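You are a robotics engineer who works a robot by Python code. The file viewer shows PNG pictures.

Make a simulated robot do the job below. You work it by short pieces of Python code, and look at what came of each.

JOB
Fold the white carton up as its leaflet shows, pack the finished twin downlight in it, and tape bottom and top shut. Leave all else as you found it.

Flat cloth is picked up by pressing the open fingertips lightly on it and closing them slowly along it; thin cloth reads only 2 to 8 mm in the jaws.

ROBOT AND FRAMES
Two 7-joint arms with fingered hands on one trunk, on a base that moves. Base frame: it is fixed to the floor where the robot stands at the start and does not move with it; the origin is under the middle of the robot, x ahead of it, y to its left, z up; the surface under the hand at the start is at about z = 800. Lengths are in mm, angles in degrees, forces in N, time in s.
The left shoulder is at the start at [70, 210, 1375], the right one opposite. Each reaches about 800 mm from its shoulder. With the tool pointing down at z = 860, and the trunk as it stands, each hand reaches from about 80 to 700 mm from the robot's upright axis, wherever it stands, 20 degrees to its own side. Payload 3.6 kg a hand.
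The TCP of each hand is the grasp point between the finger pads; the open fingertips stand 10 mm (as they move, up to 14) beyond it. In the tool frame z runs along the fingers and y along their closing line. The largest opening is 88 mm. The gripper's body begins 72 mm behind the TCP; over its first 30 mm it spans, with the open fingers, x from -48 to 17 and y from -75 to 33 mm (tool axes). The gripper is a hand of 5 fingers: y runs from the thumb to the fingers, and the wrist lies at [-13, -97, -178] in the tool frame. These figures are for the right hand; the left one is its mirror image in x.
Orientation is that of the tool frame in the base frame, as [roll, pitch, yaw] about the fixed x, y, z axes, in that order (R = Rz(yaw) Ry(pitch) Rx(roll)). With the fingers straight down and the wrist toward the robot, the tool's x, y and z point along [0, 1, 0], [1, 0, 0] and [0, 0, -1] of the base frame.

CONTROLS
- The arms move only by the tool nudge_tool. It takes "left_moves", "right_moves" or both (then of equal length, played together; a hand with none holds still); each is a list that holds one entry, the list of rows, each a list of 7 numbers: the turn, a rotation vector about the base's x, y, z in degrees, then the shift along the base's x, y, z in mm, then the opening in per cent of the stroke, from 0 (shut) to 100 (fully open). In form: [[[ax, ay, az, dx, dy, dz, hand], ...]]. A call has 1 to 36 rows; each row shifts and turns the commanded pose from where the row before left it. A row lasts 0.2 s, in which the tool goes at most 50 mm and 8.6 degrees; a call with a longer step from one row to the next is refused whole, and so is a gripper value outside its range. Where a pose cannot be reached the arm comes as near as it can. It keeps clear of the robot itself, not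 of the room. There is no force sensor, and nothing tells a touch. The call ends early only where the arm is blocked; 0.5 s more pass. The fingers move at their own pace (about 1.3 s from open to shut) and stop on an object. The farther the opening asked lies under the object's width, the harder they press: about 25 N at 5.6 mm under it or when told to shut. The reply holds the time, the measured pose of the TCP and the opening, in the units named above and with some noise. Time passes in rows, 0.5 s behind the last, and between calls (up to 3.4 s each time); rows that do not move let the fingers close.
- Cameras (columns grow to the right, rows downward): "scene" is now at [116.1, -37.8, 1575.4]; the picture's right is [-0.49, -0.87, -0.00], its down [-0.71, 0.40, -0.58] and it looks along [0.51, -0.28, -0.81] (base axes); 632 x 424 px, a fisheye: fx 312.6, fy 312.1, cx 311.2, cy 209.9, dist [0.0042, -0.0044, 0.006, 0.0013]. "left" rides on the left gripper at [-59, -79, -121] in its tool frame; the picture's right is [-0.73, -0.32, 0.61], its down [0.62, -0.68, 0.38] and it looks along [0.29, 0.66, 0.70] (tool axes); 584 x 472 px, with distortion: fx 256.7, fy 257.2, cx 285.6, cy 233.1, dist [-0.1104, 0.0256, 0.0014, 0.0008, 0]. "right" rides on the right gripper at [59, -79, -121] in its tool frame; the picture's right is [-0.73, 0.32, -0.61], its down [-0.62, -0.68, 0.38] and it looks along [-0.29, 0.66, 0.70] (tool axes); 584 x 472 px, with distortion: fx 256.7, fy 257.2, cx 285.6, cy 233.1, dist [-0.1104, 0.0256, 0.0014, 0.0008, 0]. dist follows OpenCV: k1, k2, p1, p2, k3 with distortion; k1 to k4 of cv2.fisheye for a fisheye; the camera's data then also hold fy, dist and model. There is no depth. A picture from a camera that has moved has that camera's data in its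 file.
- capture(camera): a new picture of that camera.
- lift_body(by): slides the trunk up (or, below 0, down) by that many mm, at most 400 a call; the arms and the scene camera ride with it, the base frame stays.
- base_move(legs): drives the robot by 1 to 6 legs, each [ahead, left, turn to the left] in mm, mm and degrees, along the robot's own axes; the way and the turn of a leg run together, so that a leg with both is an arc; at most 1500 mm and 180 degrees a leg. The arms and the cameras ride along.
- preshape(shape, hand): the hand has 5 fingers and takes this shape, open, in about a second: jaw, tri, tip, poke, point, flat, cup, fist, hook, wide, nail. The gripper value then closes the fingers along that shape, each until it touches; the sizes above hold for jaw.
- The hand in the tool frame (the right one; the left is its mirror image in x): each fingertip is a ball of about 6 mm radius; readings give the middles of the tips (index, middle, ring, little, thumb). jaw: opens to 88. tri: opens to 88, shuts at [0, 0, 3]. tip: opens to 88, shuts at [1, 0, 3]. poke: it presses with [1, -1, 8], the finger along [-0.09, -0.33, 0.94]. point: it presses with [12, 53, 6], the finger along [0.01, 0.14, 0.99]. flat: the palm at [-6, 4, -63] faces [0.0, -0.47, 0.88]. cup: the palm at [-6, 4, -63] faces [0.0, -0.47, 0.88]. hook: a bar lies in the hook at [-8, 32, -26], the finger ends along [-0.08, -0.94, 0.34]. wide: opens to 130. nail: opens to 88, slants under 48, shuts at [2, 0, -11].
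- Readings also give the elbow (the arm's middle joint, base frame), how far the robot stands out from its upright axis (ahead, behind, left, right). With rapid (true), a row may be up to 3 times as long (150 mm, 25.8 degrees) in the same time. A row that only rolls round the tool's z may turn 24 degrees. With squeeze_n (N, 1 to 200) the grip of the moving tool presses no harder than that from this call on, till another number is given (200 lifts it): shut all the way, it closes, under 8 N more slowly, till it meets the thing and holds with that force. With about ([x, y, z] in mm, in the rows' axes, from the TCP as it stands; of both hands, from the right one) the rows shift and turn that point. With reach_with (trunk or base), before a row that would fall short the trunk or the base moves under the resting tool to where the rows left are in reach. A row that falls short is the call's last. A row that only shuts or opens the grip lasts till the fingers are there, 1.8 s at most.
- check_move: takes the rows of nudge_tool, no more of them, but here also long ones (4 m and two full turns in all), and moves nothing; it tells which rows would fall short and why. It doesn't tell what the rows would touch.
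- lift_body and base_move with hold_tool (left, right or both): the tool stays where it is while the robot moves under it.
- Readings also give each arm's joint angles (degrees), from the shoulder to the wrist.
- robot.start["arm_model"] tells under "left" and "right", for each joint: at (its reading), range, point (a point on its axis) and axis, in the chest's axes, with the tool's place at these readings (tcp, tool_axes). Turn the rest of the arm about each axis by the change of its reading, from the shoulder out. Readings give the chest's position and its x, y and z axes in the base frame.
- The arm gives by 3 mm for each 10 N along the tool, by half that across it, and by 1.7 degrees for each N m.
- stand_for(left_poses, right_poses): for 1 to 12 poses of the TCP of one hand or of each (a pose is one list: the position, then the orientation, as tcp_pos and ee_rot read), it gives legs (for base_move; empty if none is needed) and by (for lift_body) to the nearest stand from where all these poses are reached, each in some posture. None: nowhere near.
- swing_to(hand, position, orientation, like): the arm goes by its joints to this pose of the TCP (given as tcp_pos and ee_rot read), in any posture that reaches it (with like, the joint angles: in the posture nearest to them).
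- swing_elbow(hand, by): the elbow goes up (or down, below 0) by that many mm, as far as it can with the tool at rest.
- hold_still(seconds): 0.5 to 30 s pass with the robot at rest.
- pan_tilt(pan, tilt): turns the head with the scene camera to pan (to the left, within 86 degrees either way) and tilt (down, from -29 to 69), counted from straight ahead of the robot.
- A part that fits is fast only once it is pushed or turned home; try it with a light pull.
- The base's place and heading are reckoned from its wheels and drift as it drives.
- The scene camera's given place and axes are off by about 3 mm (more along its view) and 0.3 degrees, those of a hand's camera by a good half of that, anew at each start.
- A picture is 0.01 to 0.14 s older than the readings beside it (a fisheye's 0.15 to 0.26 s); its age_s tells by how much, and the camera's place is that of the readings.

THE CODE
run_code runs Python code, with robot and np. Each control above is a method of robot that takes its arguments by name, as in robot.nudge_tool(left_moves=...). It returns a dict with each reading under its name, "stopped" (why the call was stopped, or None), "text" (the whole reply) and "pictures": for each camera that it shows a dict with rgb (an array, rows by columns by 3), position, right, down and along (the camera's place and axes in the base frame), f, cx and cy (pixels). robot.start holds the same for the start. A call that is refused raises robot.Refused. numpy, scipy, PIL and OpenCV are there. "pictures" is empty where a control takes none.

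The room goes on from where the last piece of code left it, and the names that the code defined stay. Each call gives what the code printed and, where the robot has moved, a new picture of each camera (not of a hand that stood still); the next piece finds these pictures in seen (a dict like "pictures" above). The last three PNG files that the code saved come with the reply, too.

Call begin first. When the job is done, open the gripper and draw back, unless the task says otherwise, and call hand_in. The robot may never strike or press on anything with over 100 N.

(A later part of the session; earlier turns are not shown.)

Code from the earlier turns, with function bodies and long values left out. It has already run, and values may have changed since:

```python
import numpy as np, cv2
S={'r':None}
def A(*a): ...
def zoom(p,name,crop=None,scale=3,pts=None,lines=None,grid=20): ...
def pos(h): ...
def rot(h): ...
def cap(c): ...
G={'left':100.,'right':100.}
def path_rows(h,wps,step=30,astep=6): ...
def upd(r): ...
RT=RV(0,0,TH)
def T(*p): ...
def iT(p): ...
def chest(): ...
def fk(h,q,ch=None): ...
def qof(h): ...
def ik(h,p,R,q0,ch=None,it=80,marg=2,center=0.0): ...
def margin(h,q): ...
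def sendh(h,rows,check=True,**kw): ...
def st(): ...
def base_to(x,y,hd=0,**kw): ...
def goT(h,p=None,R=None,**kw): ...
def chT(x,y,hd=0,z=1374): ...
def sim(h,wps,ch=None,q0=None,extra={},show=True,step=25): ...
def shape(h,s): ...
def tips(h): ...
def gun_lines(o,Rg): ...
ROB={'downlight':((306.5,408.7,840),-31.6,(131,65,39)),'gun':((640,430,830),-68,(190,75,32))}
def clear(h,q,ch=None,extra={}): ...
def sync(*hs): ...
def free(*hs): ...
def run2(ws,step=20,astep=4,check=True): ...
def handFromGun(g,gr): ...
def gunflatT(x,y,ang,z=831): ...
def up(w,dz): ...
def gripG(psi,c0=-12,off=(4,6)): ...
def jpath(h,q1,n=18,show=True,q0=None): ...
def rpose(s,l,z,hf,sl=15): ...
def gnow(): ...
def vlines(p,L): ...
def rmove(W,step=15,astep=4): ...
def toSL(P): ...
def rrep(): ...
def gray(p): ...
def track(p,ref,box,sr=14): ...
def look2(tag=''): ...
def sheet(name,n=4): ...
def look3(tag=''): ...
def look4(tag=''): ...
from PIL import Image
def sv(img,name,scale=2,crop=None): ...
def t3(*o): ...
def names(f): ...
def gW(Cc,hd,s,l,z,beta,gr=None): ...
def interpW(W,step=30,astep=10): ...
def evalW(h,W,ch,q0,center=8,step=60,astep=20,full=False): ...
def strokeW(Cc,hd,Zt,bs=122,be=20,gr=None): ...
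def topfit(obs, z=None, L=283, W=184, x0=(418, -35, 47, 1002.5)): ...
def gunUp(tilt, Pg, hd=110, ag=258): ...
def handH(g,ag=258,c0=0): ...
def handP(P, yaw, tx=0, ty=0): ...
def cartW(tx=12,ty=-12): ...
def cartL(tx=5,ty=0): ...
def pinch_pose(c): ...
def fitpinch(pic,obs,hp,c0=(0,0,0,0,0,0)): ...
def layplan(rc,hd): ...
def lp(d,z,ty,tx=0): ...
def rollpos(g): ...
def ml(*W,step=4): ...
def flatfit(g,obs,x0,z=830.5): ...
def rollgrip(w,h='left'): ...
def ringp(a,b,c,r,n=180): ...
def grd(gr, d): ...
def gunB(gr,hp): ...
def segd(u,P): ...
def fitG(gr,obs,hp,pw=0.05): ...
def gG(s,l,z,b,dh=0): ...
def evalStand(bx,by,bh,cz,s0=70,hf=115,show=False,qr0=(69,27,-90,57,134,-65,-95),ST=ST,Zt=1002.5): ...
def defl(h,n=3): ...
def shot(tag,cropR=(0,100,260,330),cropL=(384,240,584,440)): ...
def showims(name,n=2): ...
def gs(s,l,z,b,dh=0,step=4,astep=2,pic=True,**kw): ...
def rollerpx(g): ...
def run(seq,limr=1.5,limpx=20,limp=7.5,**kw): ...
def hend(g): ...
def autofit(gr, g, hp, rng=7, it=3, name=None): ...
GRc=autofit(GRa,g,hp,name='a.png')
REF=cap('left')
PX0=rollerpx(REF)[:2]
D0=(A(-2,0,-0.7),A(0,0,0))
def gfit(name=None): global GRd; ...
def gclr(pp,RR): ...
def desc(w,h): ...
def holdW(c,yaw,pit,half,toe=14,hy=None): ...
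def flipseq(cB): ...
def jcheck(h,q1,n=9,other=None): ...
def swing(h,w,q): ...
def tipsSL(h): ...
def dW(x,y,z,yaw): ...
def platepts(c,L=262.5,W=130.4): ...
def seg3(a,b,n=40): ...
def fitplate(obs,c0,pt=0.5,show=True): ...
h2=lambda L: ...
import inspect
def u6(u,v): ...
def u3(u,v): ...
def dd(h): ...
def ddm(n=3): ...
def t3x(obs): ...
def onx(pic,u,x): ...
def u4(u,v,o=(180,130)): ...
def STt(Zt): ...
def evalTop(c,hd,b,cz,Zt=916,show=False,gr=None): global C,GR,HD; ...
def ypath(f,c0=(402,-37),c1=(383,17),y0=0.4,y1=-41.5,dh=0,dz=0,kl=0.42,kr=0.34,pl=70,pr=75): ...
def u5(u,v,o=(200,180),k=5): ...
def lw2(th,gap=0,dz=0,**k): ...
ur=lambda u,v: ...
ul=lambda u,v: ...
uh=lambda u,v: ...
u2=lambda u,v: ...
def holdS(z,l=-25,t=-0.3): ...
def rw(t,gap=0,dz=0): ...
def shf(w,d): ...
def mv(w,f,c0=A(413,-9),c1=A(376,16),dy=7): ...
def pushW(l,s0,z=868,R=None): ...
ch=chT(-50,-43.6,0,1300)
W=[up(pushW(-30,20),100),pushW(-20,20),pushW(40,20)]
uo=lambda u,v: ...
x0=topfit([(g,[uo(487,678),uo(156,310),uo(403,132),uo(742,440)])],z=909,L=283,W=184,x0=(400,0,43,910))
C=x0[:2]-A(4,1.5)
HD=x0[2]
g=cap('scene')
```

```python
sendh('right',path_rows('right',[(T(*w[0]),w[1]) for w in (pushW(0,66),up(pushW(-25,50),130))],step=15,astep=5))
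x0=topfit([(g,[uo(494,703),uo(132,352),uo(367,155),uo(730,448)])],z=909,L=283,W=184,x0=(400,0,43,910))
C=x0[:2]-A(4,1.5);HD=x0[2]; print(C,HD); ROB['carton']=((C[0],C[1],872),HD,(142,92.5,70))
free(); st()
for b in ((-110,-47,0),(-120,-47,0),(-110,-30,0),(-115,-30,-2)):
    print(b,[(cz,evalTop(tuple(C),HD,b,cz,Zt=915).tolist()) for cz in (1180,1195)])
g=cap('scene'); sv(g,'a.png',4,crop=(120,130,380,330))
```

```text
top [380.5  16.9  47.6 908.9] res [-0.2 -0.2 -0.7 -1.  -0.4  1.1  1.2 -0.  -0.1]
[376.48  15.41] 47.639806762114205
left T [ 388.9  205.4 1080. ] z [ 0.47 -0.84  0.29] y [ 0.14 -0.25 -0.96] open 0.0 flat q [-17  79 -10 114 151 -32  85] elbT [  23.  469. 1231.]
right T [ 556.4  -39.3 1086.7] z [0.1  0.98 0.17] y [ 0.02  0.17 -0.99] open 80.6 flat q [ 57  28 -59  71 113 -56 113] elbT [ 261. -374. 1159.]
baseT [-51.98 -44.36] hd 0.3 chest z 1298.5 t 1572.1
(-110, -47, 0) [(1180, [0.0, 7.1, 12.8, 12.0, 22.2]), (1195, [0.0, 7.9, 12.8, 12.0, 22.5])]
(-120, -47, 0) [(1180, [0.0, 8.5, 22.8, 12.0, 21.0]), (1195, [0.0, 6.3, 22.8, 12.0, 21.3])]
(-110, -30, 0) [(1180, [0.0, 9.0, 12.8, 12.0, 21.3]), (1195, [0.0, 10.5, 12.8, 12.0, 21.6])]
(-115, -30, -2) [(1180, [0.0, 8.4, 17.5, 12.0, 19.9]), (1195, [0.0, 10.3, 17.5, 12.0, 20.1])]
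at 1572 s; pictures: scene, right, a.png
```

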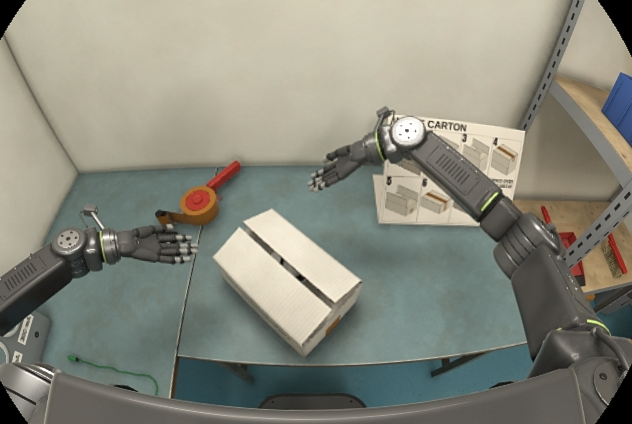

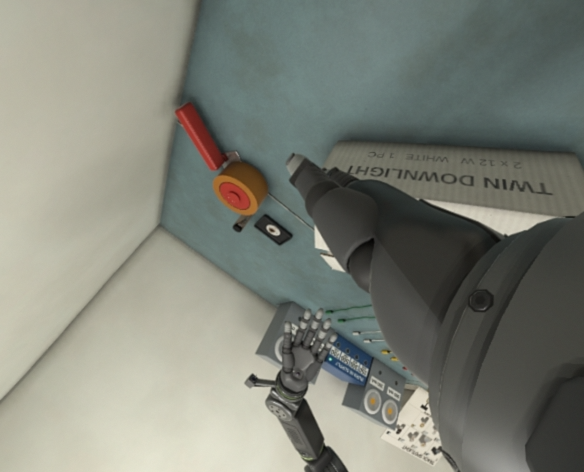

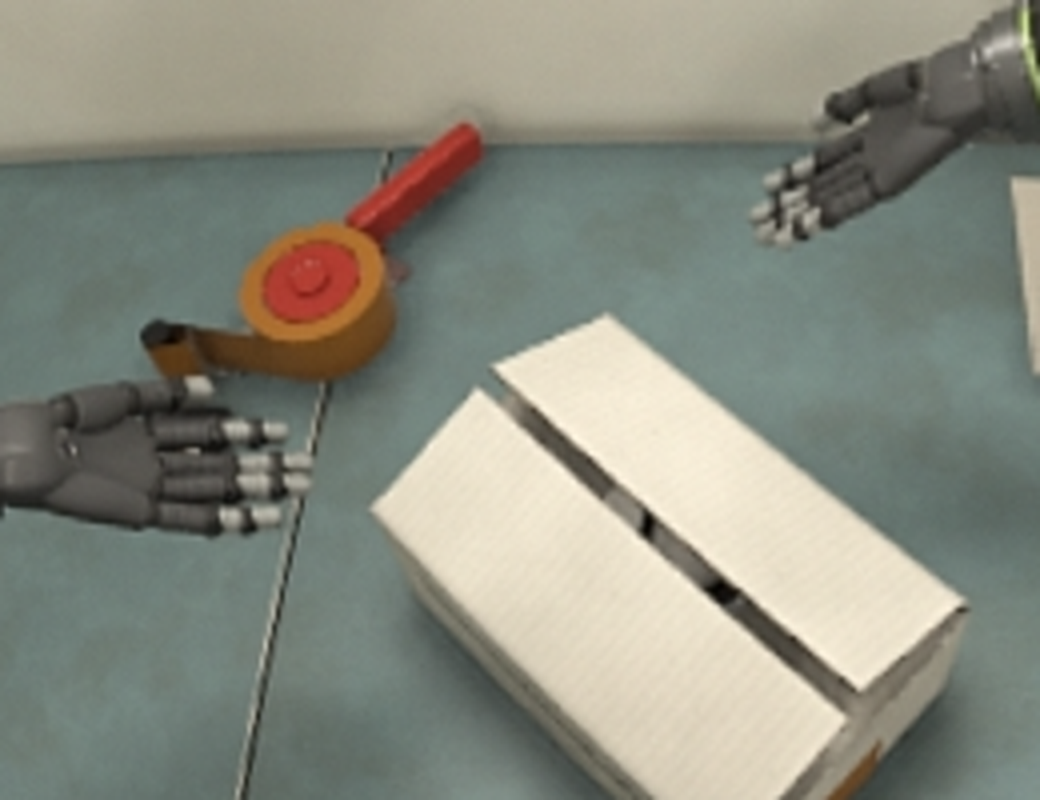

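```python
STAND=(-120,-30,0,1190)
chS=chT(*STAND)
w=rpose(-90,-190,1000,95,14); qR,e=ik('right',T(*w[0]),w[1],A(66,37,-80,89,116,-56,-65),chS,center=3,it=80); print(np.round(w[0]),np.round(qR),e)
jcheck('right',qR)
for ch in (chT(-52,-44,0,1310),chT(0,-25,-12,1310),chT(75,-7,-23,1310),chS):
    print(np.round(iT(fk('right',qR,ch)[0])),clear('right',qR,ch)[:3])
chP=chT(75,-7,-23,1310)
wP=handFromGun(gunflatT(621.5,276.8,-38,830.5),gripG(70,-7,(4,1)))
for dz in (0,60,130,200):
    q,e=ik('left',T(*up(wP,dz)[0]),wP[1],A(36,73,-63,67,-54,71,68),chP,center=3,it=80); print(dz,np.round(up(wP,dz)[0]),np.round(q),round(e,2),round(margin('left',q)),clear('left',q,chP)[:2])
```

```text
[ 455. -261.  962.] [ 84.  42. -95.  53. 144. -79. -94.] 0.0004627224352203566
   [553, -37, 1087] (95, 'carton', 'tip') 254
   [539, -52, 1083] (108, 'carton', 'tip') 284
   [526, -74, 1078] (130, 'carton', 'tip') 312
   [516, -101, 1072] (138, 'leaf', 'fing') 330
   [509, -133, 1066] (121, 'leaf', 'tip') 340
   [507, -168, 1062] (112, 'leaf', 'tip') 351
   [511, -204, 1060] (114, 'leaf', 'tip') 365
   [518, -239, 1062] (126, 'leaf', 'tip') 385
   [528, -271, 1070] (147, 'leaf', 'tip') 407
[ 523. -275. 1082.] [(157, 'leaf', 'tip'), (196, 'post', 'upper'), (199, 'shelf', 'upper')]
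[ 515. -370. 1082.] [(129, 'shelf', 'hand'), (141, 'post', 'fore'), (154, 'leaf', 'tip')]
[ 514. -444. 1082.] [(58, 'shelf', 'hand'), (81, 'post', 'fore'), (147, 'leaf', 'tip')]
[ 455. -261.  962.] [(115, 'carton', 'tip'), (156, 'leaf', 'tip'), (185, 'table', 'fing')]
0 [618. 279. 838.] [ 39.  63. -72.  49. -48.  69.  57.] 0.0 12 [(43, 'table', 'tip'), (65, 'tableL', 'hand')]
60 [618. 279. 898.] [ 41.  72. -71.  64. -50.  69.  66.] 0.0 12 [(103, 'table', 'tip'), (104, 'wall', 'hand')]
130 [618. 279. 968.] [ 45.  80. -68.  74. -52.  73.  74.] 0.0 8 [(104, 'wall', 'hand'), (145, 'carton', 'tip')]
200 [ 618.  279. 1038.] [ 54.  86. -69.  80. -52.  79.  81.] 0.0 2 [(104, 'wall', 'hand'), (186, 'carton', 'tip')]
at 1572 s; pictures: none, as the robot has not moved
```

```python
w=rpose(-50,-60,1010,95,14); qR,e=ik('right',T(*w[0]),w[1],A(66,37,-80,89,116,-56,-65),chS,center=3,it=80); print(np.round(w[0]),np.round(qR),e,margin('right',qR))
jcheck('right',qR)
for ch in (chT(0,-25,-12,1310),chT(75,-7,-23,1310),chS):
    print(np.round(iT(fk('right',qR,ch)[0])),clear('right',qR,ch)[:3])
qL,e=ik('left',T(*up(wP,150)[0]),wP[1],A(45,80,-68,74,-52,73,74),chP,center=3,it=80); print(np.round(qL),margin('left',qL))
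jcheck('left',qL,n=13)
for ch in (chT(-52,-44,-23,1310),chT(0,-25,-23,1310),chT(75,-7,-23,1310)):
    print(np.round(iT(fk('left',qL,ch)[0])),clear('left',qL,ch)[:2],clear('right',qR,ch)[:2])
```

```text
[ 386. -144.  972.] [ 69.  46. -72.  88. 121. -65. -65.] 9.09665149679012e-09 15.511737120196514
   [553, -37, 1087] (95, 'carton', 'tip') 254
   [534, -44, 1096] (110, 'carton', 'tip') 273
   [514, -54, 1100] (128, 'carton', 'tip') 289
   [495, -68, 1099] (146, 'carton', 'tip') 296
   [479, -84, 1095] (162, 'carton', 'tip') 295
   [468, -102, 1090] (175, 'carton', 'tip') 290
   [461, -121, 1084] (186, 'carton', 'tip') 286
   [458, -139, 1081] (192, 'carton', 'tip') 284
   [458, -154, 1080] (186, 'post', 'upper') 284
[ 472. -241. 1092.] [(177, 'post', 'upper'), (177, 'shelf', 'upper'), (199, 'leaf', 'tip')]
[ 497. -309. 1092.] [(164, 'post', 'fore'), (164, 'shelf', 'fore'), (167, 'leaf', 'tip')]
[ 386. -144.  972.] [(81, 'carton', 'fing'), (195, 'table', 'fing'), (231, 'post', 'upper')]
[ 50.  82. -72.  76. -51.  74.  75.] 7.115634380924661
   [387, 206, 1078] (67, 'carton', 'tip') 254
   [416, 241, 1050] (72, 'carton', 'tip') 295
   [445, 279, 1040] (127, 'carton', 'tip') 339
   [470, 311, 1046] (168, 'tableL', 'tip') 375
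   [489, 334, 1063] (203, 'tableL', 'tip') 398
   [499, 343, 1083] (241, 'wall', 'tip') 411
   [499, 341, 1098] (239, 'wall', 'tip') 413
   [489, 332, 1102] (236, 'boxesL', 'fore') 399
   [470, 325, 1090] (231, 'boxesL', 'fore') 368
   [444, 326, 1065] (225, 'boxesL', 'fore') 339
   [412, 343, 1032] (194, 'carton', 'tip') 328
   [376, 380, 999] (163, 'carton', 'tip') 347
   [337, 434, 975] (178, 'carton', 'tip') 405
[491. 242. 987.] [(82, 'carton', 'tip'), (193, 'table', 'tip')] [(151, 'post', 'fore'), (151, 'shelf', 'fore')]
[543. 261. 987.] [(106, 'carton', 'tip'), (179, 'wall', 'hand')] [(160, 'post', 'fore'), (160, 'shelf', 'fore')]
[618. 279. 987.] [(104, 'wall', 'hand'), (155, 'carton', 'tip')] [(164, 'post', 'fore'), (164, 'shelf', 'fore')]
at 1572 s; pictures: none, as the robot has not moved
```

```python
def wq(h,q,ch=None):
    p,R,_=fk(h,q,ch); return (iT(p),R)
free()
swing('right',wq('right',qR),qR)
shape('left','wide'); G['left']=100.0
sendh('left',path_rows('left',[(T(*(iT(pos('left'))+A(20,40,10))),rot('left'))],step=20))
swing('left',wq('left',qL),qL)
upd(robot.lift_body(by=float(1325-chest()[0][2])))
st()
```

```text
left T [ 336.1  433.2 1002.2] z [-0. -0. -1.] y [ 0.09 -1.    0.  ] open 129.9 wide q [ 49  83 -71  77 -51  74  75] elbT [  72.  469. 1288.]
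right T [ 457.8 -153.4 1101.5] z [-0.03  0.24 -0.97] y [-0.09  0.97  0.24] open 0.2 flat q [ 70  47 -73  89 121 -65 -65] elbT [ 241. -456. 1250.]
baseT [-51.98 -44.36] hd 0.3 chest z 1322.9 t 1582.6
at 1583 s; pictures: scene, right, left
```

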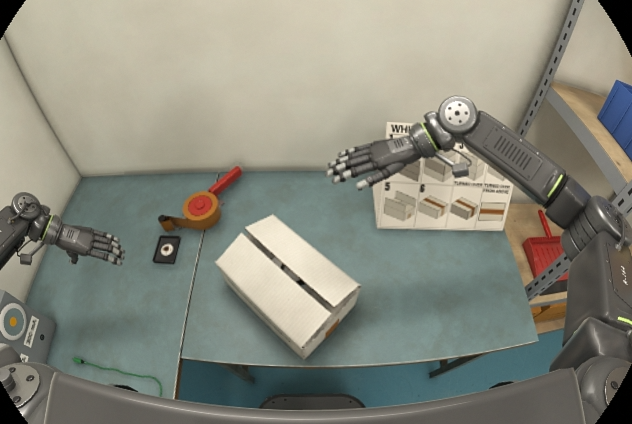

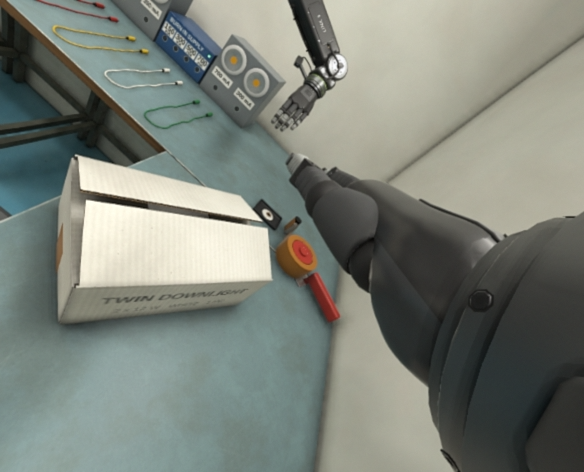

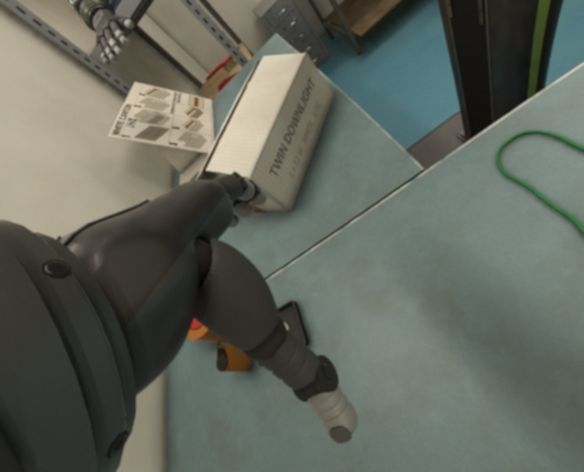

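```python
print({k:v for k,v in S['r'].items() if 'stand' in k or 'out' in k or 'extent' in k})
import re
print([l for l in S['r']['text'].split('\n') if 'ahead' in l][:2])
upd(robot.pan_tilt(pan=80,tilt=69)); g=cap('scene'); sv(g,'a.png',2)
upd(robot.pan_tilt(pan=20,tilt=52))
```

```text
{'stands out': [585.0, 267.0, 632.0, 486.0], "left joints allow a turn about the tool's z of": [160.0, -50.0], "right joints allow a turn about the tool's z of": [30.0, -70.0], 'right hand out of reach, approached as far as the arm can': 'row 1'}
[]
at 1586 s; pictures: scene, a.png
```

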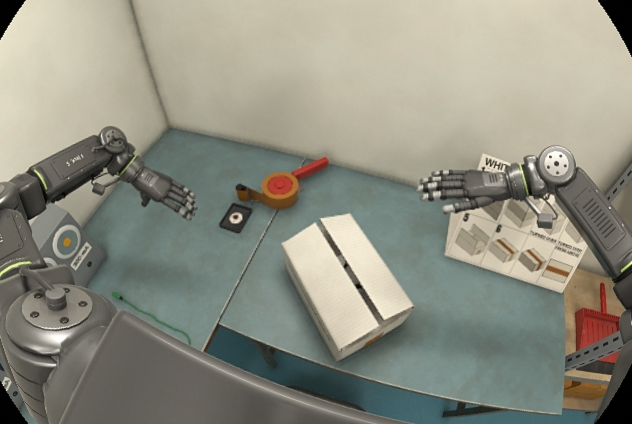

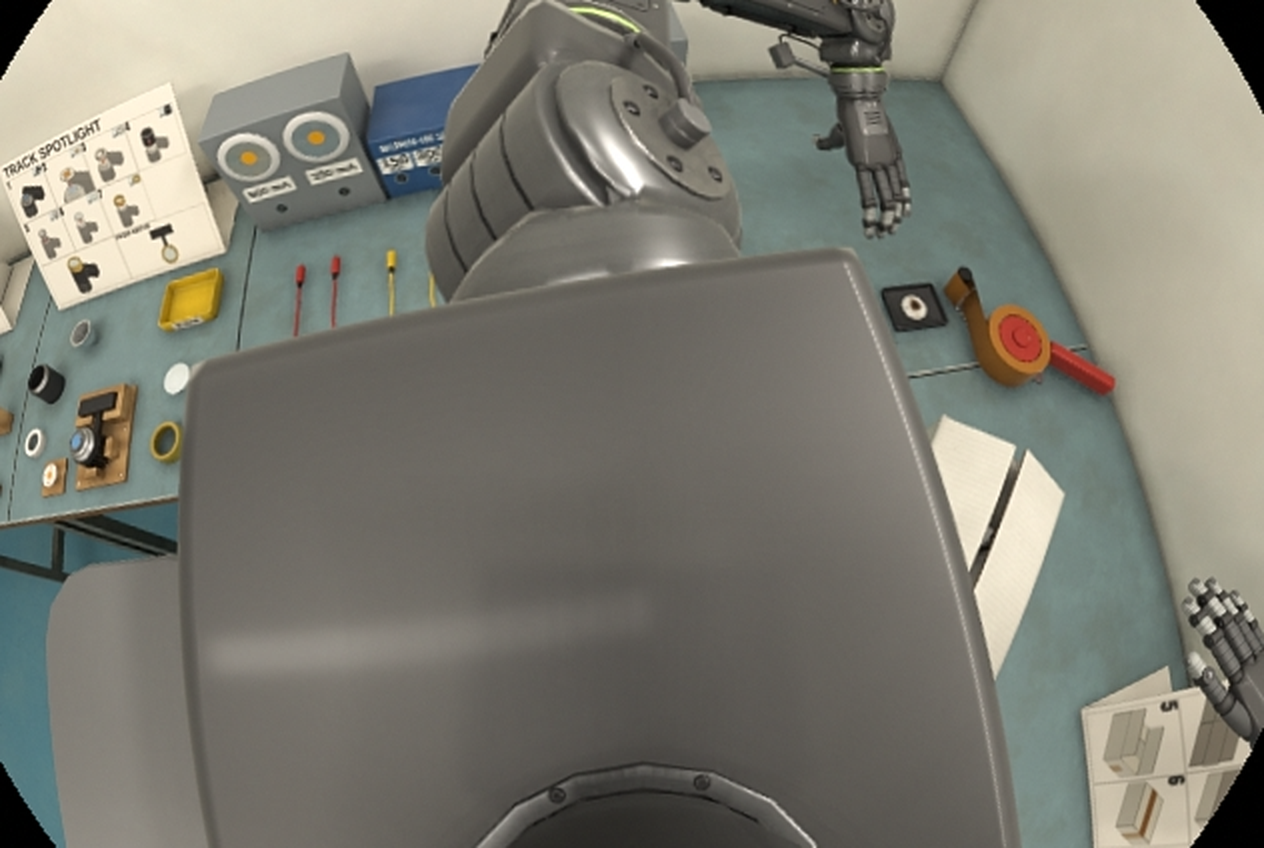

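```python
r=base_to(75,-7,-23); print(S['r']['stopped'])
upd(robot.lift_body(by=float(1310-chest()[0][2])))
upd(robot.pan_tilt(pan=35,tilt=50))
free()
goT('left',*up(wP,120))
st()
g=cap('left'); gh=cap('scene')
o,Rg=gunflatT(621.5,276.8,-38,830.5)
zoom(g,'a.png',None,2,lines=gun_lines(T(*o),RT@Rg),grid=0)
```

```text
None
left T [618.2 280.  957.8] z [ 0. -0. -1.] y [-0.31 -0.95  0.  ] open 129.9 wide q [ 47  82 -74  75 -49  70  71] elbT [ 395.  407. 1266.]
right T [ 497.5 -315.5 1089.9] z [ 0.07  0.23 -0.97] y [0.31 0.92 0.24] open 0.2 flat q [ 70  47 -74  89 122 -64 -65] elbT [ 175. -508. 1237.]
baseT [75.64 -9.2 ] hd -23.6 chest z 1309.0 t 1592.5
at 1593 s; pictures: scene, right, left, a.png
```

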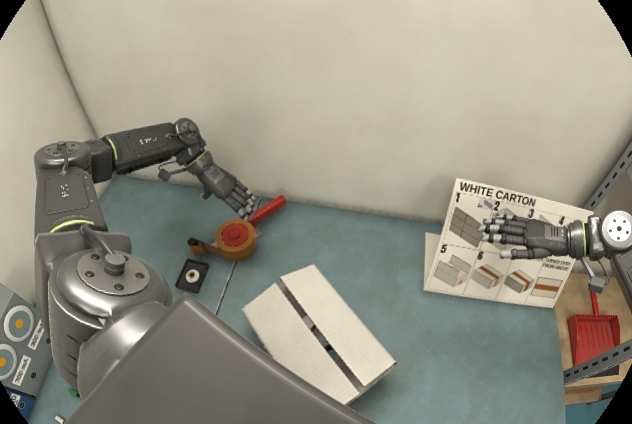

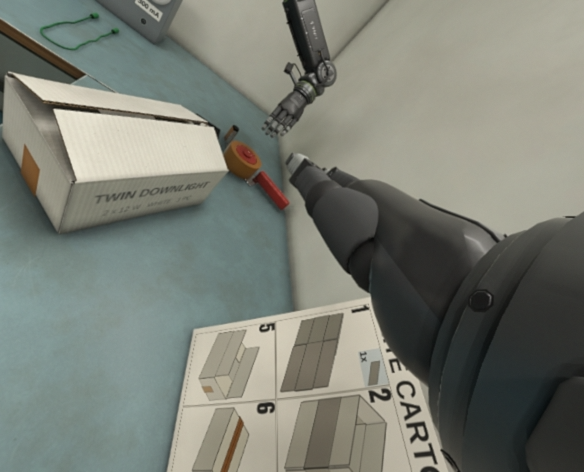

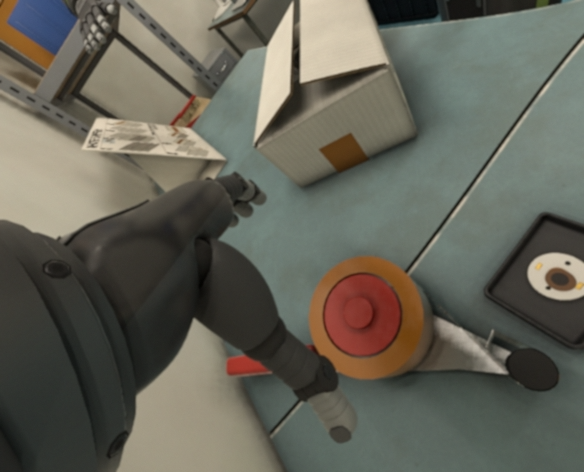

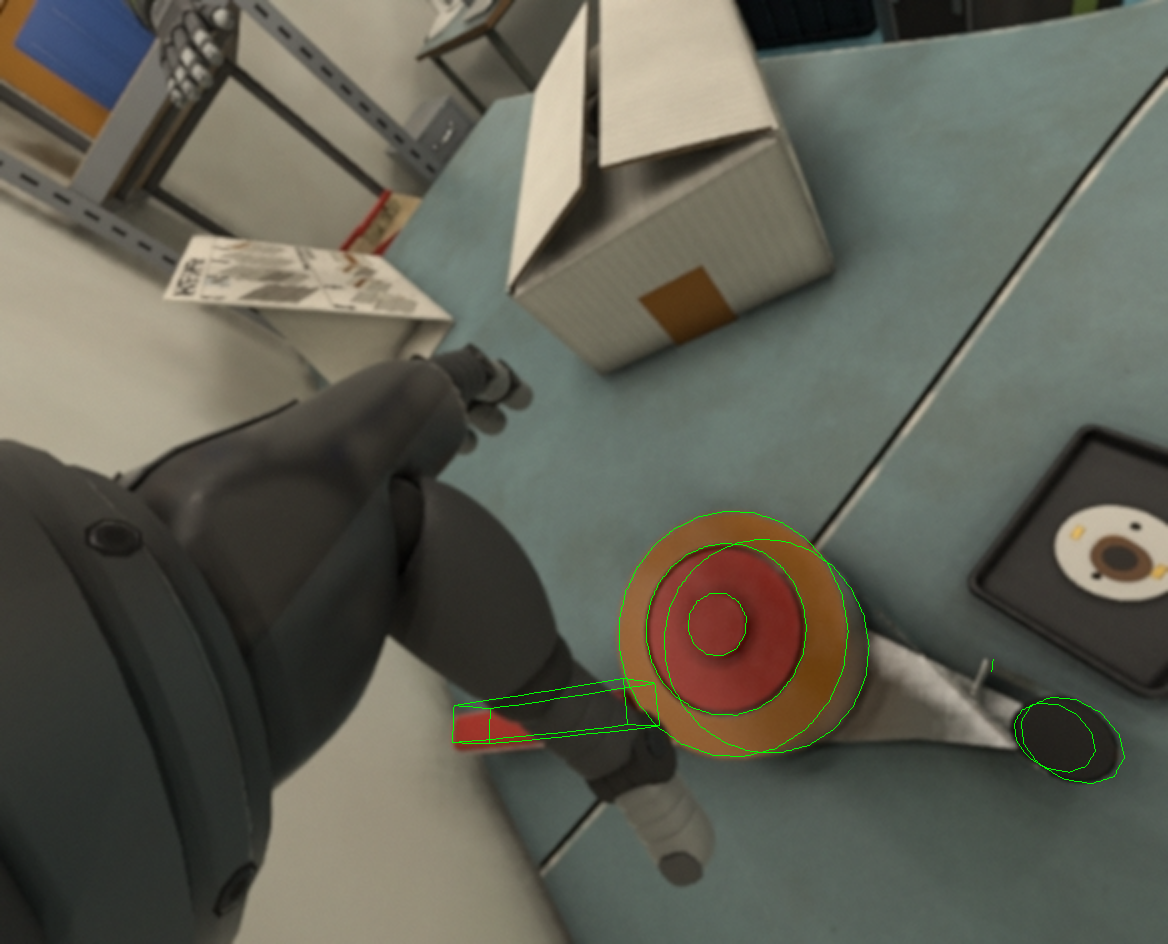

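```python
xf=flatfit(g,[((106.7,59.6,-27.5),(718/2-.5,624/2-.5)),((0,0,-25),(1067/2-.5,740/2-.5))],(621.5,276.8,-38))
wP=handFromGun(gunflatT(xf[0],xf[1],xf[2],830.5),gripG(70,-7,(4,1)))
print(np.round(wP[0],1))
dzP=rollgrip(wP)
st()
g=cap('left'); sv(g,'a.png',2)
```

```text
flat [621.5 276.5 -38.3 829.7] [-0.6 -0.2  0.3  0.  -0.6]
[618.  278.7 837.5]
0 97.1 [[56.0, -1.0], [52.0, 2.0], [52.0, -0.0], [-61.0, -4.0]] [-0.8 -2.4  2.4]
left T [617.2 276.3 839.9] z [-0.01 -0.   -1.  ] y [-0.31 -0.95  0.01] open 97.1 wide q [ 39  66 -75  52 -45  67  57] elbT [ 424.  360. 1195.]
right T [ 497.4 -317.1 1089.6] z [ 0.08  0.23 -0.97] y [0.31 0.92 0.24] open 0.2 flat q [ 70  47 -74  89 122 -64 -65] elbT [ 175. -502. 1241.]
baseT [75.64 -9.2 ] hd -23.6 chest z 1309.7 t 1598.5
at 1599 s; pictures: scene, left, a.png
```

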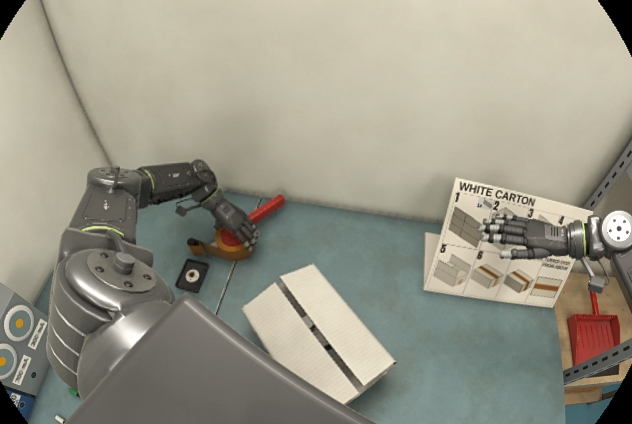

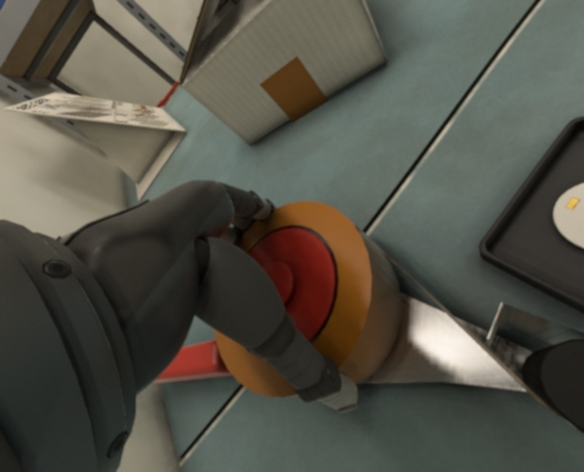

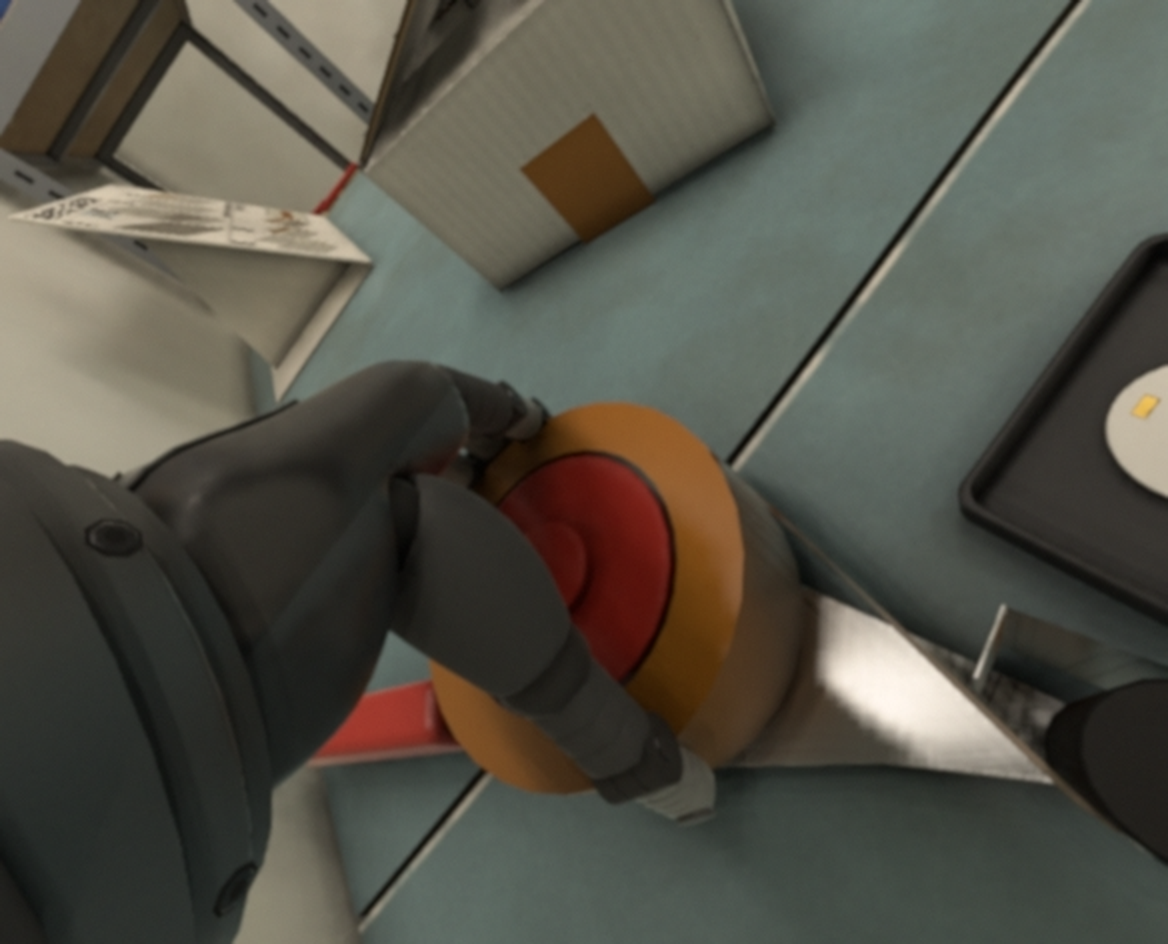

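```python
goT('left',*up(wP,8),step=2); print(S['r']['left_opening'])
goT('left',*up(wP,28),step=4); print(S['r']['left_opening'])
upd(robot.hold_still(seconds=1)); print(S['r']['left_opening'],np.round(S['r']['left_fingertips'],1).tolist())
g=cap('left')
GR0=gripG(70,-9.5,(4,1))
GRn=autofit(GR0,g,(pos('left'),rot('left')),rng=10,it=4,name='a.png')
ftp=np.array(S['r']['left_fingertips']);print('tips in gun frame',np.round([GRn[0]+GRn[1]@f-A(106.7,59.6,0) for f in ftp],1).tolist())
print('old',np.round([GRc[0]+GRc[1]@f-A(106.7,59.6,0) for f in ftp],1).tolist())
```

```text
95.3
91.3
91.2 [[-6.4, 51.7, 1.0], [8.4, 50.7, 3.6], [22.8, 48.8, 1.3], [35.5, 48.6, -17.8], [-0.7, -63.3, -5.6]]
grip o [101.8  63.4 -18.7] psi 71.1 tilt 4.8 -1.8 n 51
tips in gun frame [[5.8, 54.7, -15.6], [19.7, 48.9, -14.3], [32.5, 42.6, -17.8], [43.1, 39.5, -37.9], [-26.4, -55.5, -26.2]]
old [[5.3, 53.2, -15.2], [19.2, 47.5, -14.1], [31.9, 41.0, -17.7], [41.9, 36.9, -38.0], [-27.2, -57.3, -19.8]]
at 1602 s; pictures: scene, left, a.png
```

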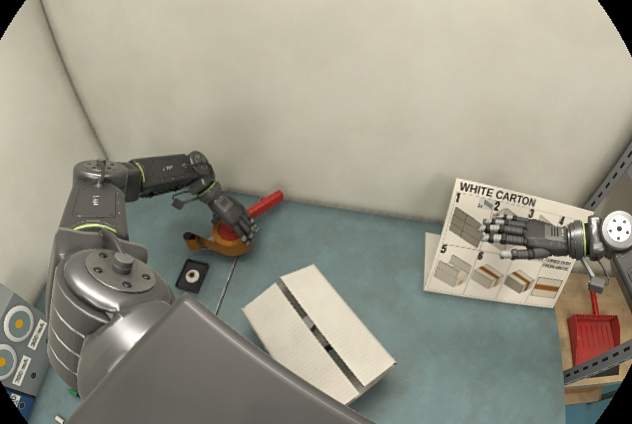

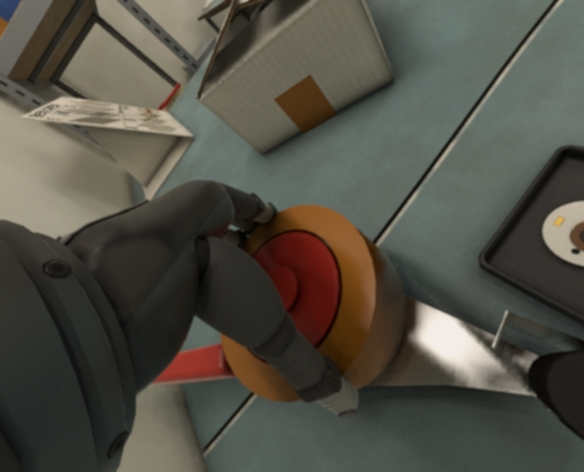

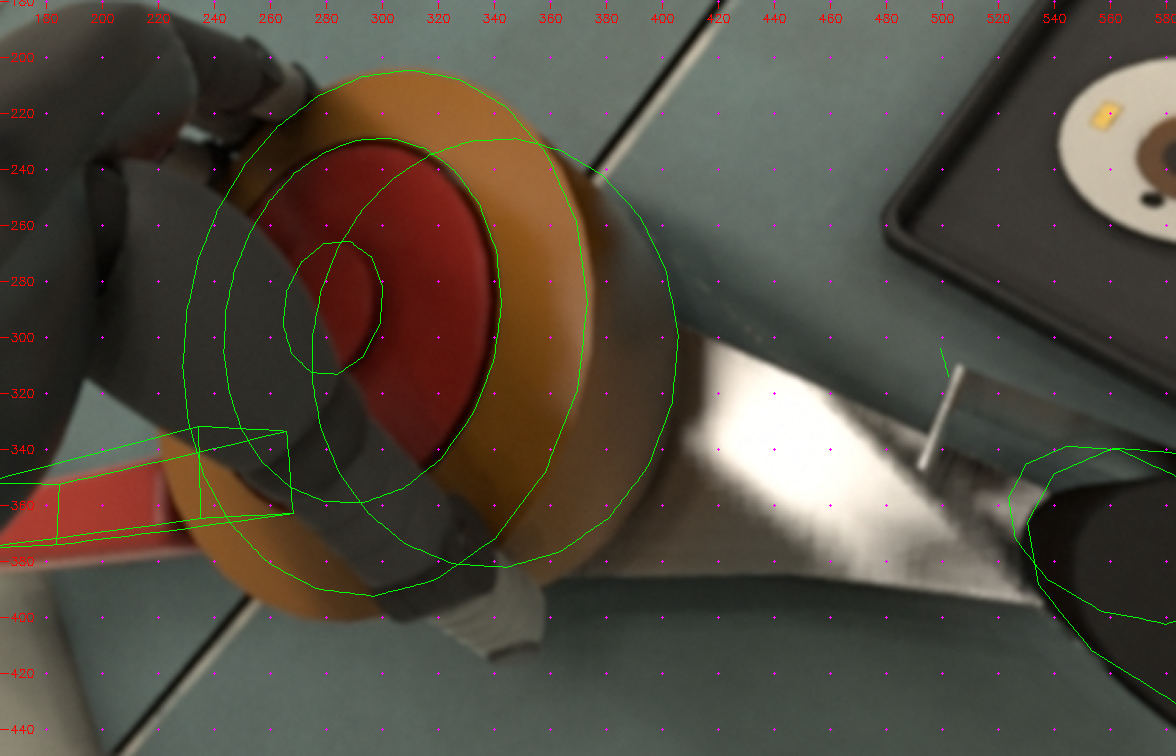

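```python
print(type(REF),getattr(REF,'shape',None),PX0,D0)
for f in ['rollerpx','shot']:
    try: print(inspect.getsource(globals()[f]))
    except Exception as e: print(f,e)
GRn=autofit(GRc,g,(pos('left'),rot('left')),rng=12,it=5,name='a.png')
print('tips in gun frame',np.round([GRn[0]+GRn[1]@f-A(106.7,59.6,0) for f in ftp],1).tolist())
R_=REF['rgb'] if isinstance(REF,dict) else REF
Image.fromarray(np.hstack([np.asarray(R_).astype(np.uint8),g['rgb']]) if np.asarray(R_).ndim==3 and np.asarray(R_).shape==g['rgb'].shape else np.asarray(R_).astype(np.uint8)).save('b.png')
```

```text
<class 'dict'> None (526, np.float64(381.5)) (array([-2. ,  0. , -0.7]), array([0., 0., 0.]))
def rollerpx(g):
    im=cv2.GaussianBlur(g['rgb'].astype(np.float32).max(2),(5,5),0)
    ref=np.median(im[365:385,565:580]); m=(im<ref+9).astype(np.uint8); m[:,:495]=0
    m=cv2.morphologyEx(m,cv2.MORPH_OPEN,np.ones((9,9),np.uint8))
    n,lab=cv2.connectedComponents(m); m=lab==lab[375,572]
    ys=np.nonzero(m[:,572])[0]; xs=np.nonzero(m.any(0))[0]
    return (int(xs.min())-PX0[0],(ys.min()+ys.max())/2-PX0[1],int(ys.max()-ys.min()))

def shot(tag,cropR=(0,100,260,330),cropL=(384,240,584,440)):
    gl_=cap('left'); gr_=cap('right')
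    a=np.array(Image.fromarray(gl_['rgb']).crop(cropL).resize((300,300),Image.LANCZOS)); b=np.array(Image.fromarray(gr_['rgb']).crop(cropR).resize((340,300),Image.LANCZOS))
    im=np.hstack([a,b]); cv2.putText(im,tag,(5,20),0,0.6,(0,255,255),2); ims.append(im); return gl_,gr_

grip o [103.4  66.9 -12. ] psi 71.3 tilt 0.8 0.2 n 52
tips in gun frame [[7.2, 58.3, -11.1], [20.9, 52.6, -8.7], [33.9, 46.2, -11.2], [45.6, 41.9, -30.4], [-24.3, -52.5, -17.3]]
at 1602 s; pictures: a.png, b.png
```

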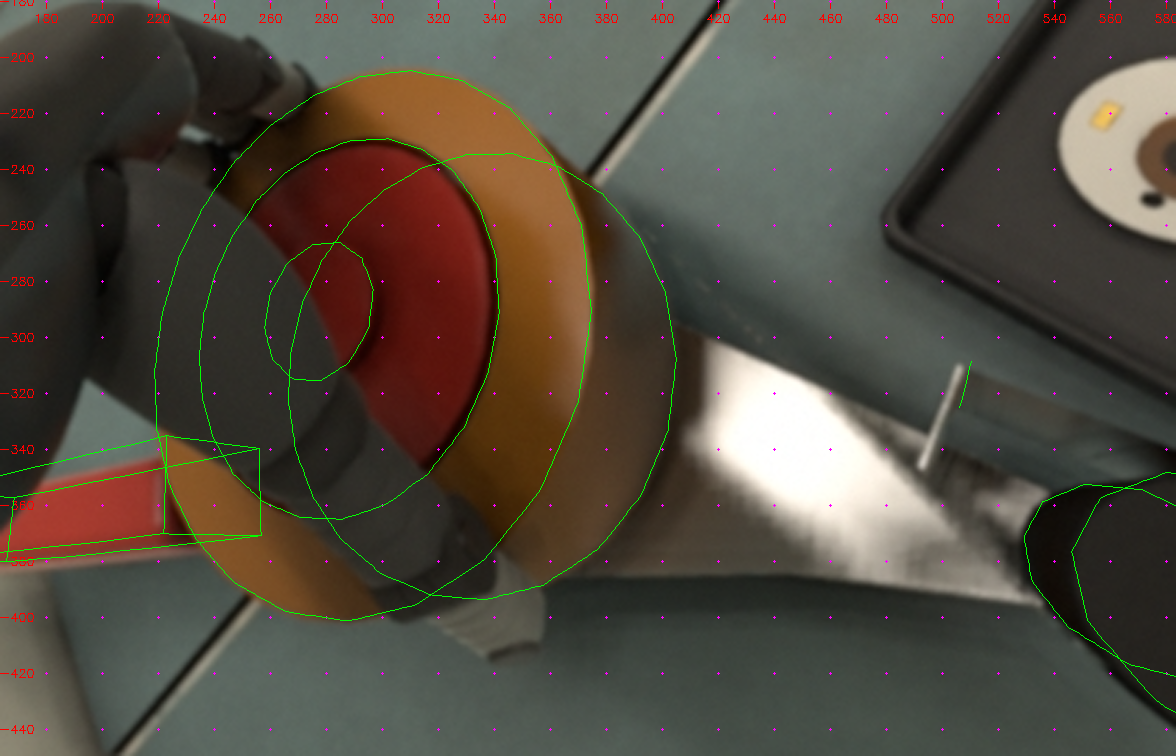

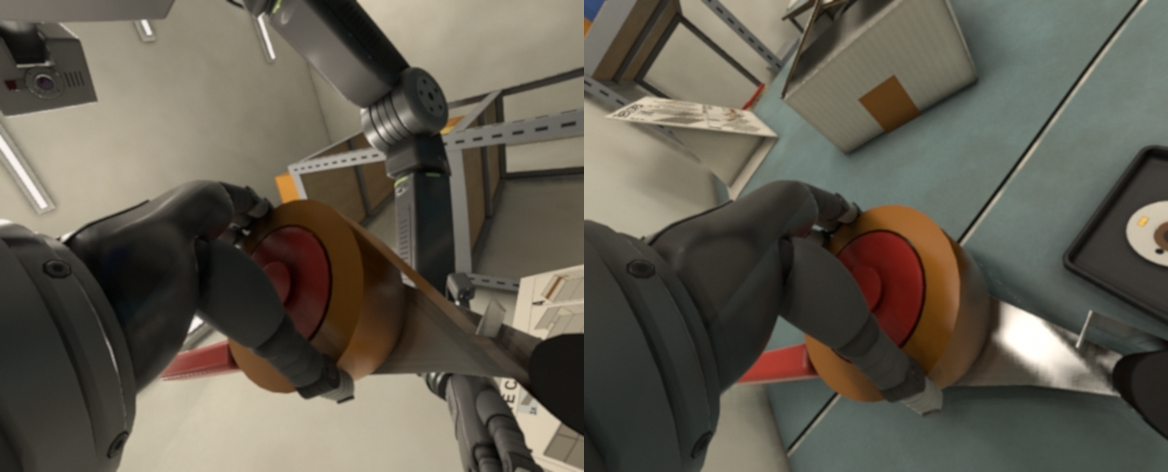

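```python
GR=GRn
def gripinfo():
    print(S['r']['left_opening'],np.round(S['r']['left_fingertips'])[[0,1,2,4]].tolist())
goT('left',A(612,282,900),wP[1],step=6); gripinfo()
goT('left',A(590,290,970),wP[1],step=10); gripinfo()
r=sim('left',[(A(570,300,1040),wP[1])]) if False else None
print(np.round(evalW('left',[(iT(pos('left')),wP[1]),(A(565,300,1040),wP[1])],chest(),qof('left')),1))
goT('left',A(565,300,1040),wP[1],step=10); gripinfo()
g=cap('left'); GR=autofit(GR,g,(pos('left'),rot('left')),rng=8,it=4,name='a.png')
st(); print(gclr(pos('left'),rot('left')))
```

```text
91.0 [[-6.0, 52.0, 1.0], [8.0, 51.0, 4.0], [22.0, 49.0, 1.0], [-1.0, -63.0, -6.0]]
91.0 [[-6.0, 52.0, 1.0], [8.0, 51.0, 4.0], [22.0, 49.0, 1.0], [-0.0, -64.0, -5.0]]
[  0.   10.7 338.1]
91.0 [[-6.0, 51.0, 0.0], [8.0, 51.0, 4.0], [24.0, 49.0, 1.0], [-0.0, -64.0, -5.0]]
grip o [104.6  67.3 -13.4] psi 70.1 tilt 0.4 0.4 n 51
left T [ 566.8  300.2 1039.2] z [-0.    0.01 -1.  ] y [-0.31 -0.95 -0.01] open 91.0 wide q [ 45  99 -68  93 -45  72  75] elbT [ 344.  441. 1335.]
right T [ 497.2 -314.8 1090. ] z [ 0.07  0.23 -0.97] y [0.31 0.92 0.24] open 0.2 flat q [ 70  47 -74  89 122 -64 -65] elbT [ 175. -503. 1240.]
baseT [75.64 -9.2 ] hd -23.6 chest z 1308.2 t 1608.2
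[ 59. 162. 170.]
at 1608 s; pictures: scene, left, a.png
```

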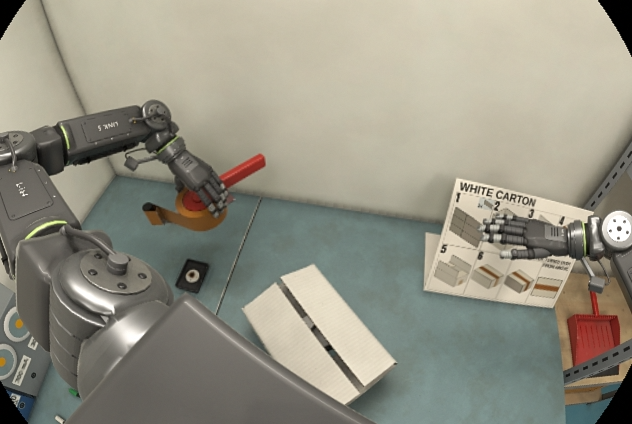

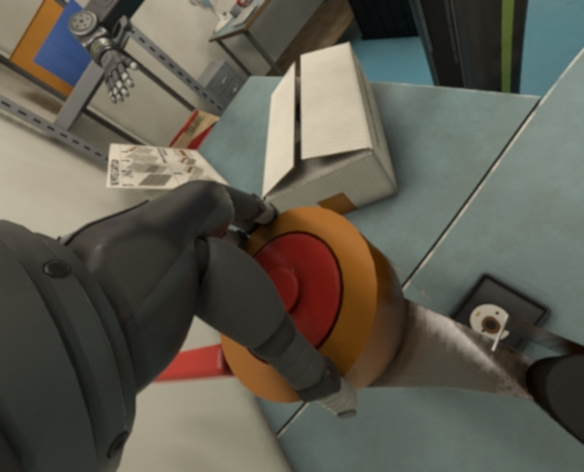

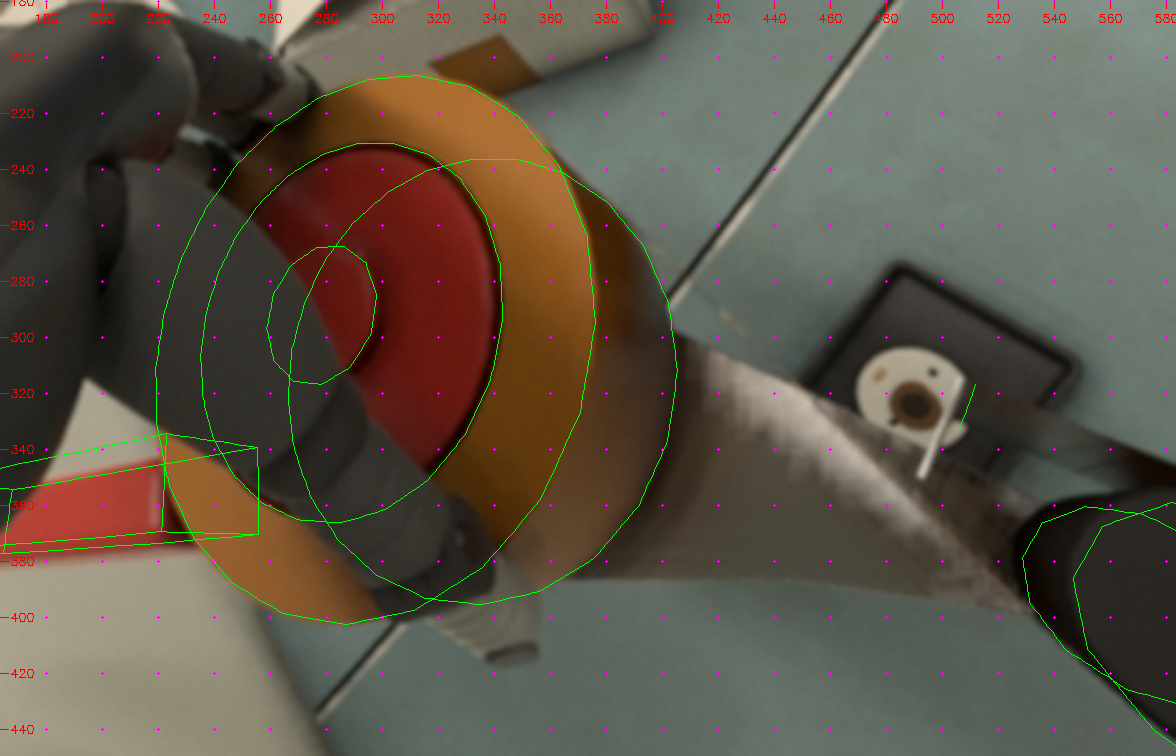

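```python
base_to(-120,-30,-23.6); print(S['r']['stopped'])
base_to(-120,-30,0); print(S['r']['stopped'])
upd(robot.pan_tilt(pan=0,tilt=50))
free(); st(); gripinfo()
qU=A(24,55,-39,107,11,49,12)
Wj=jpath('left',qU,n=18)
```

```text
None
None
left T [ 200.7  453.2 1038.8] z [-0.  0. -1.] y [ 0.1  -0.99 -0.01] open 91.5 wide q [ 45  99 -68  93 -45  72  75] elbT [ -62.  490. 1333.]
right T [ 388.3 -137.1 1089.7] z [-0.03  0.24 -0.97] y [-0.09  0.97  0.24] open 0.2 flat q [ 70  47 -74  89 122 -64 -65] elbT [ 169. -440. 1240.]
baseT [-122.95  -26.33] hd 0.4 chest z 1308.1 t 1613.9
91.5 [[-6.0, 50.0, 0.0], [9.0, 51.0, 4.0], [22.0, 49.0, 1.0], [-0.0, -64.0, -4.0]]
[ 250  372 1040] [ 41  92 -64  96 -36  68  65] arm (221, 'boxesL', 'fore') gun (161, 'tableL', 'roller')
[ 287  291 1057] [ 38  85 -59  98 -26  64  54] arm (235, 'carton', 'hand') gun (137, 'carton', 'roll')
[ 313  219 1087] [ 34  77 -54 100 -17  60  44] arm (224, 'carton', 'hand') gun (118, 'carton', 'roll')
[ 331  163 1125] [ 31  70 -49 102  -8  56  33] arm (227, 'carton', 'hand') gun (87, 'carton', 'roller')
[ 345  124 1168] [ 27  62 -44 105   2  53  23] arm (198, 'carton', 'cam') gun (97, 'carton', 'roller')
[ 357  103 1209] [ 24  55 -39 107  11  49  12] arm (188, 'carton', 'cam') gun (139, 'carton', 'roller')
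at 1614 s; pictures: scene, right, left
```

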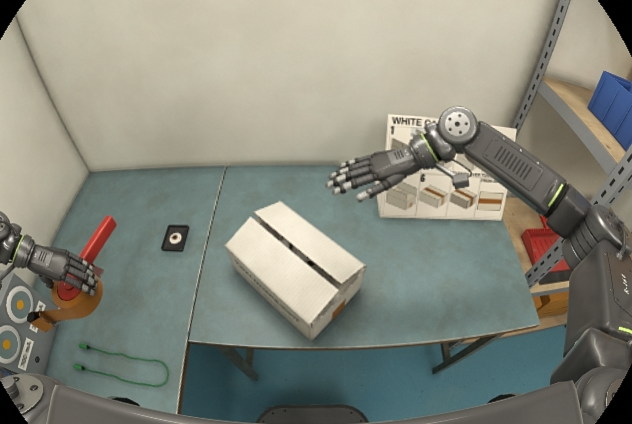

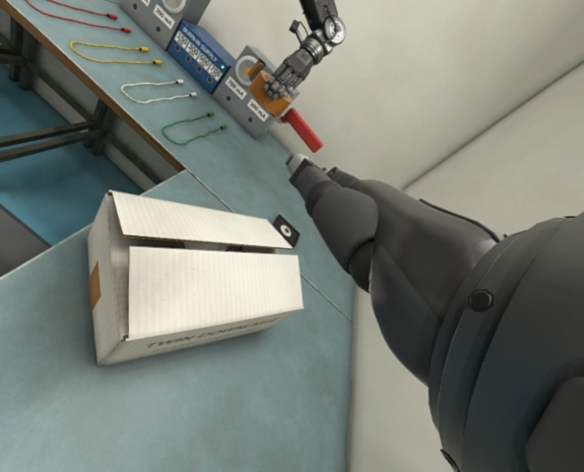

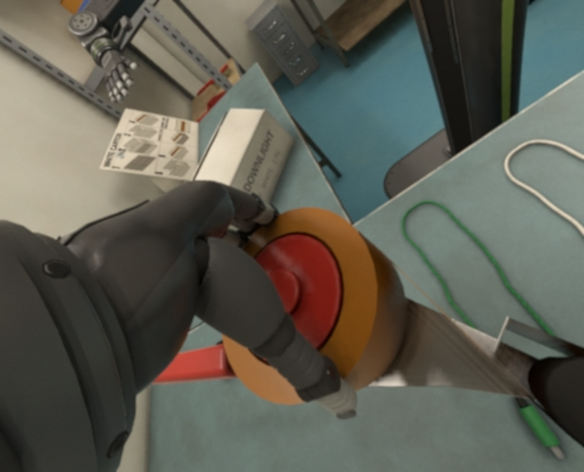

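```python
rows=path_rows('left',Wj,step=15,astep=3.5); print(len(rows))
sendh('left',rows)
gripinfo(); st()
g=cap('left'); GR=autofit(GR,g,(pos('left'),rot('left')),rng=10,it=4,name='a.png')
ftp=np.array(S['r']['left_fingertips']);print('tips in gun frame',np.round([GR[0]+GR[1]@f-A(106.7,59.6,0) for f in ftp],1).tolist())
print(gnow())
```

```text
41
0.0 [[-3.0, -4.0, 0.0], [9.0, 1.0, 3.0], [22.0, 2.0, -0.0], [1.0, 9.0, -3.0]]
left T [ 359.6  102.9 1210.6] z [ 0.65 -0.76  0.07] y [-0.5  -0.35  0.79] open 0.0 wide q [ 30  59 -48 107  19  51   5] elbT [  53.  437. 1171.]
right T [ 388.4 -136.8 1089. ] z [-0.03  0.24 -0.97] y [-0.09  0.97  0.24] open 0.2 flat q [ 70  47 -74  89 122 -64 -65] elbT [ 169. -440. 1240.]
baseT [-122.95  -26.33] hd 0.4 chest z 1308.9 t 1623.6
grip o [99.5 68.2  2.5] psi 59.7 tilt -36.2 15.2 n 28
tips in gun frame [[-11.4, 5.8, 2.2], [-1.1, 8.9, 9.4], [10.8, 4.4, 14.8], [27.4, -0.8, 14.2], [-0.8, 14.1, -1.0]]
{'s': np.float64(67.1), 'l': np.float64(54.4), 'z': np.float64(1092.0), 'beta': np.float64(65.6), 'open': 0.0}
at 1624 s; pictures: scene, left, a.png
```

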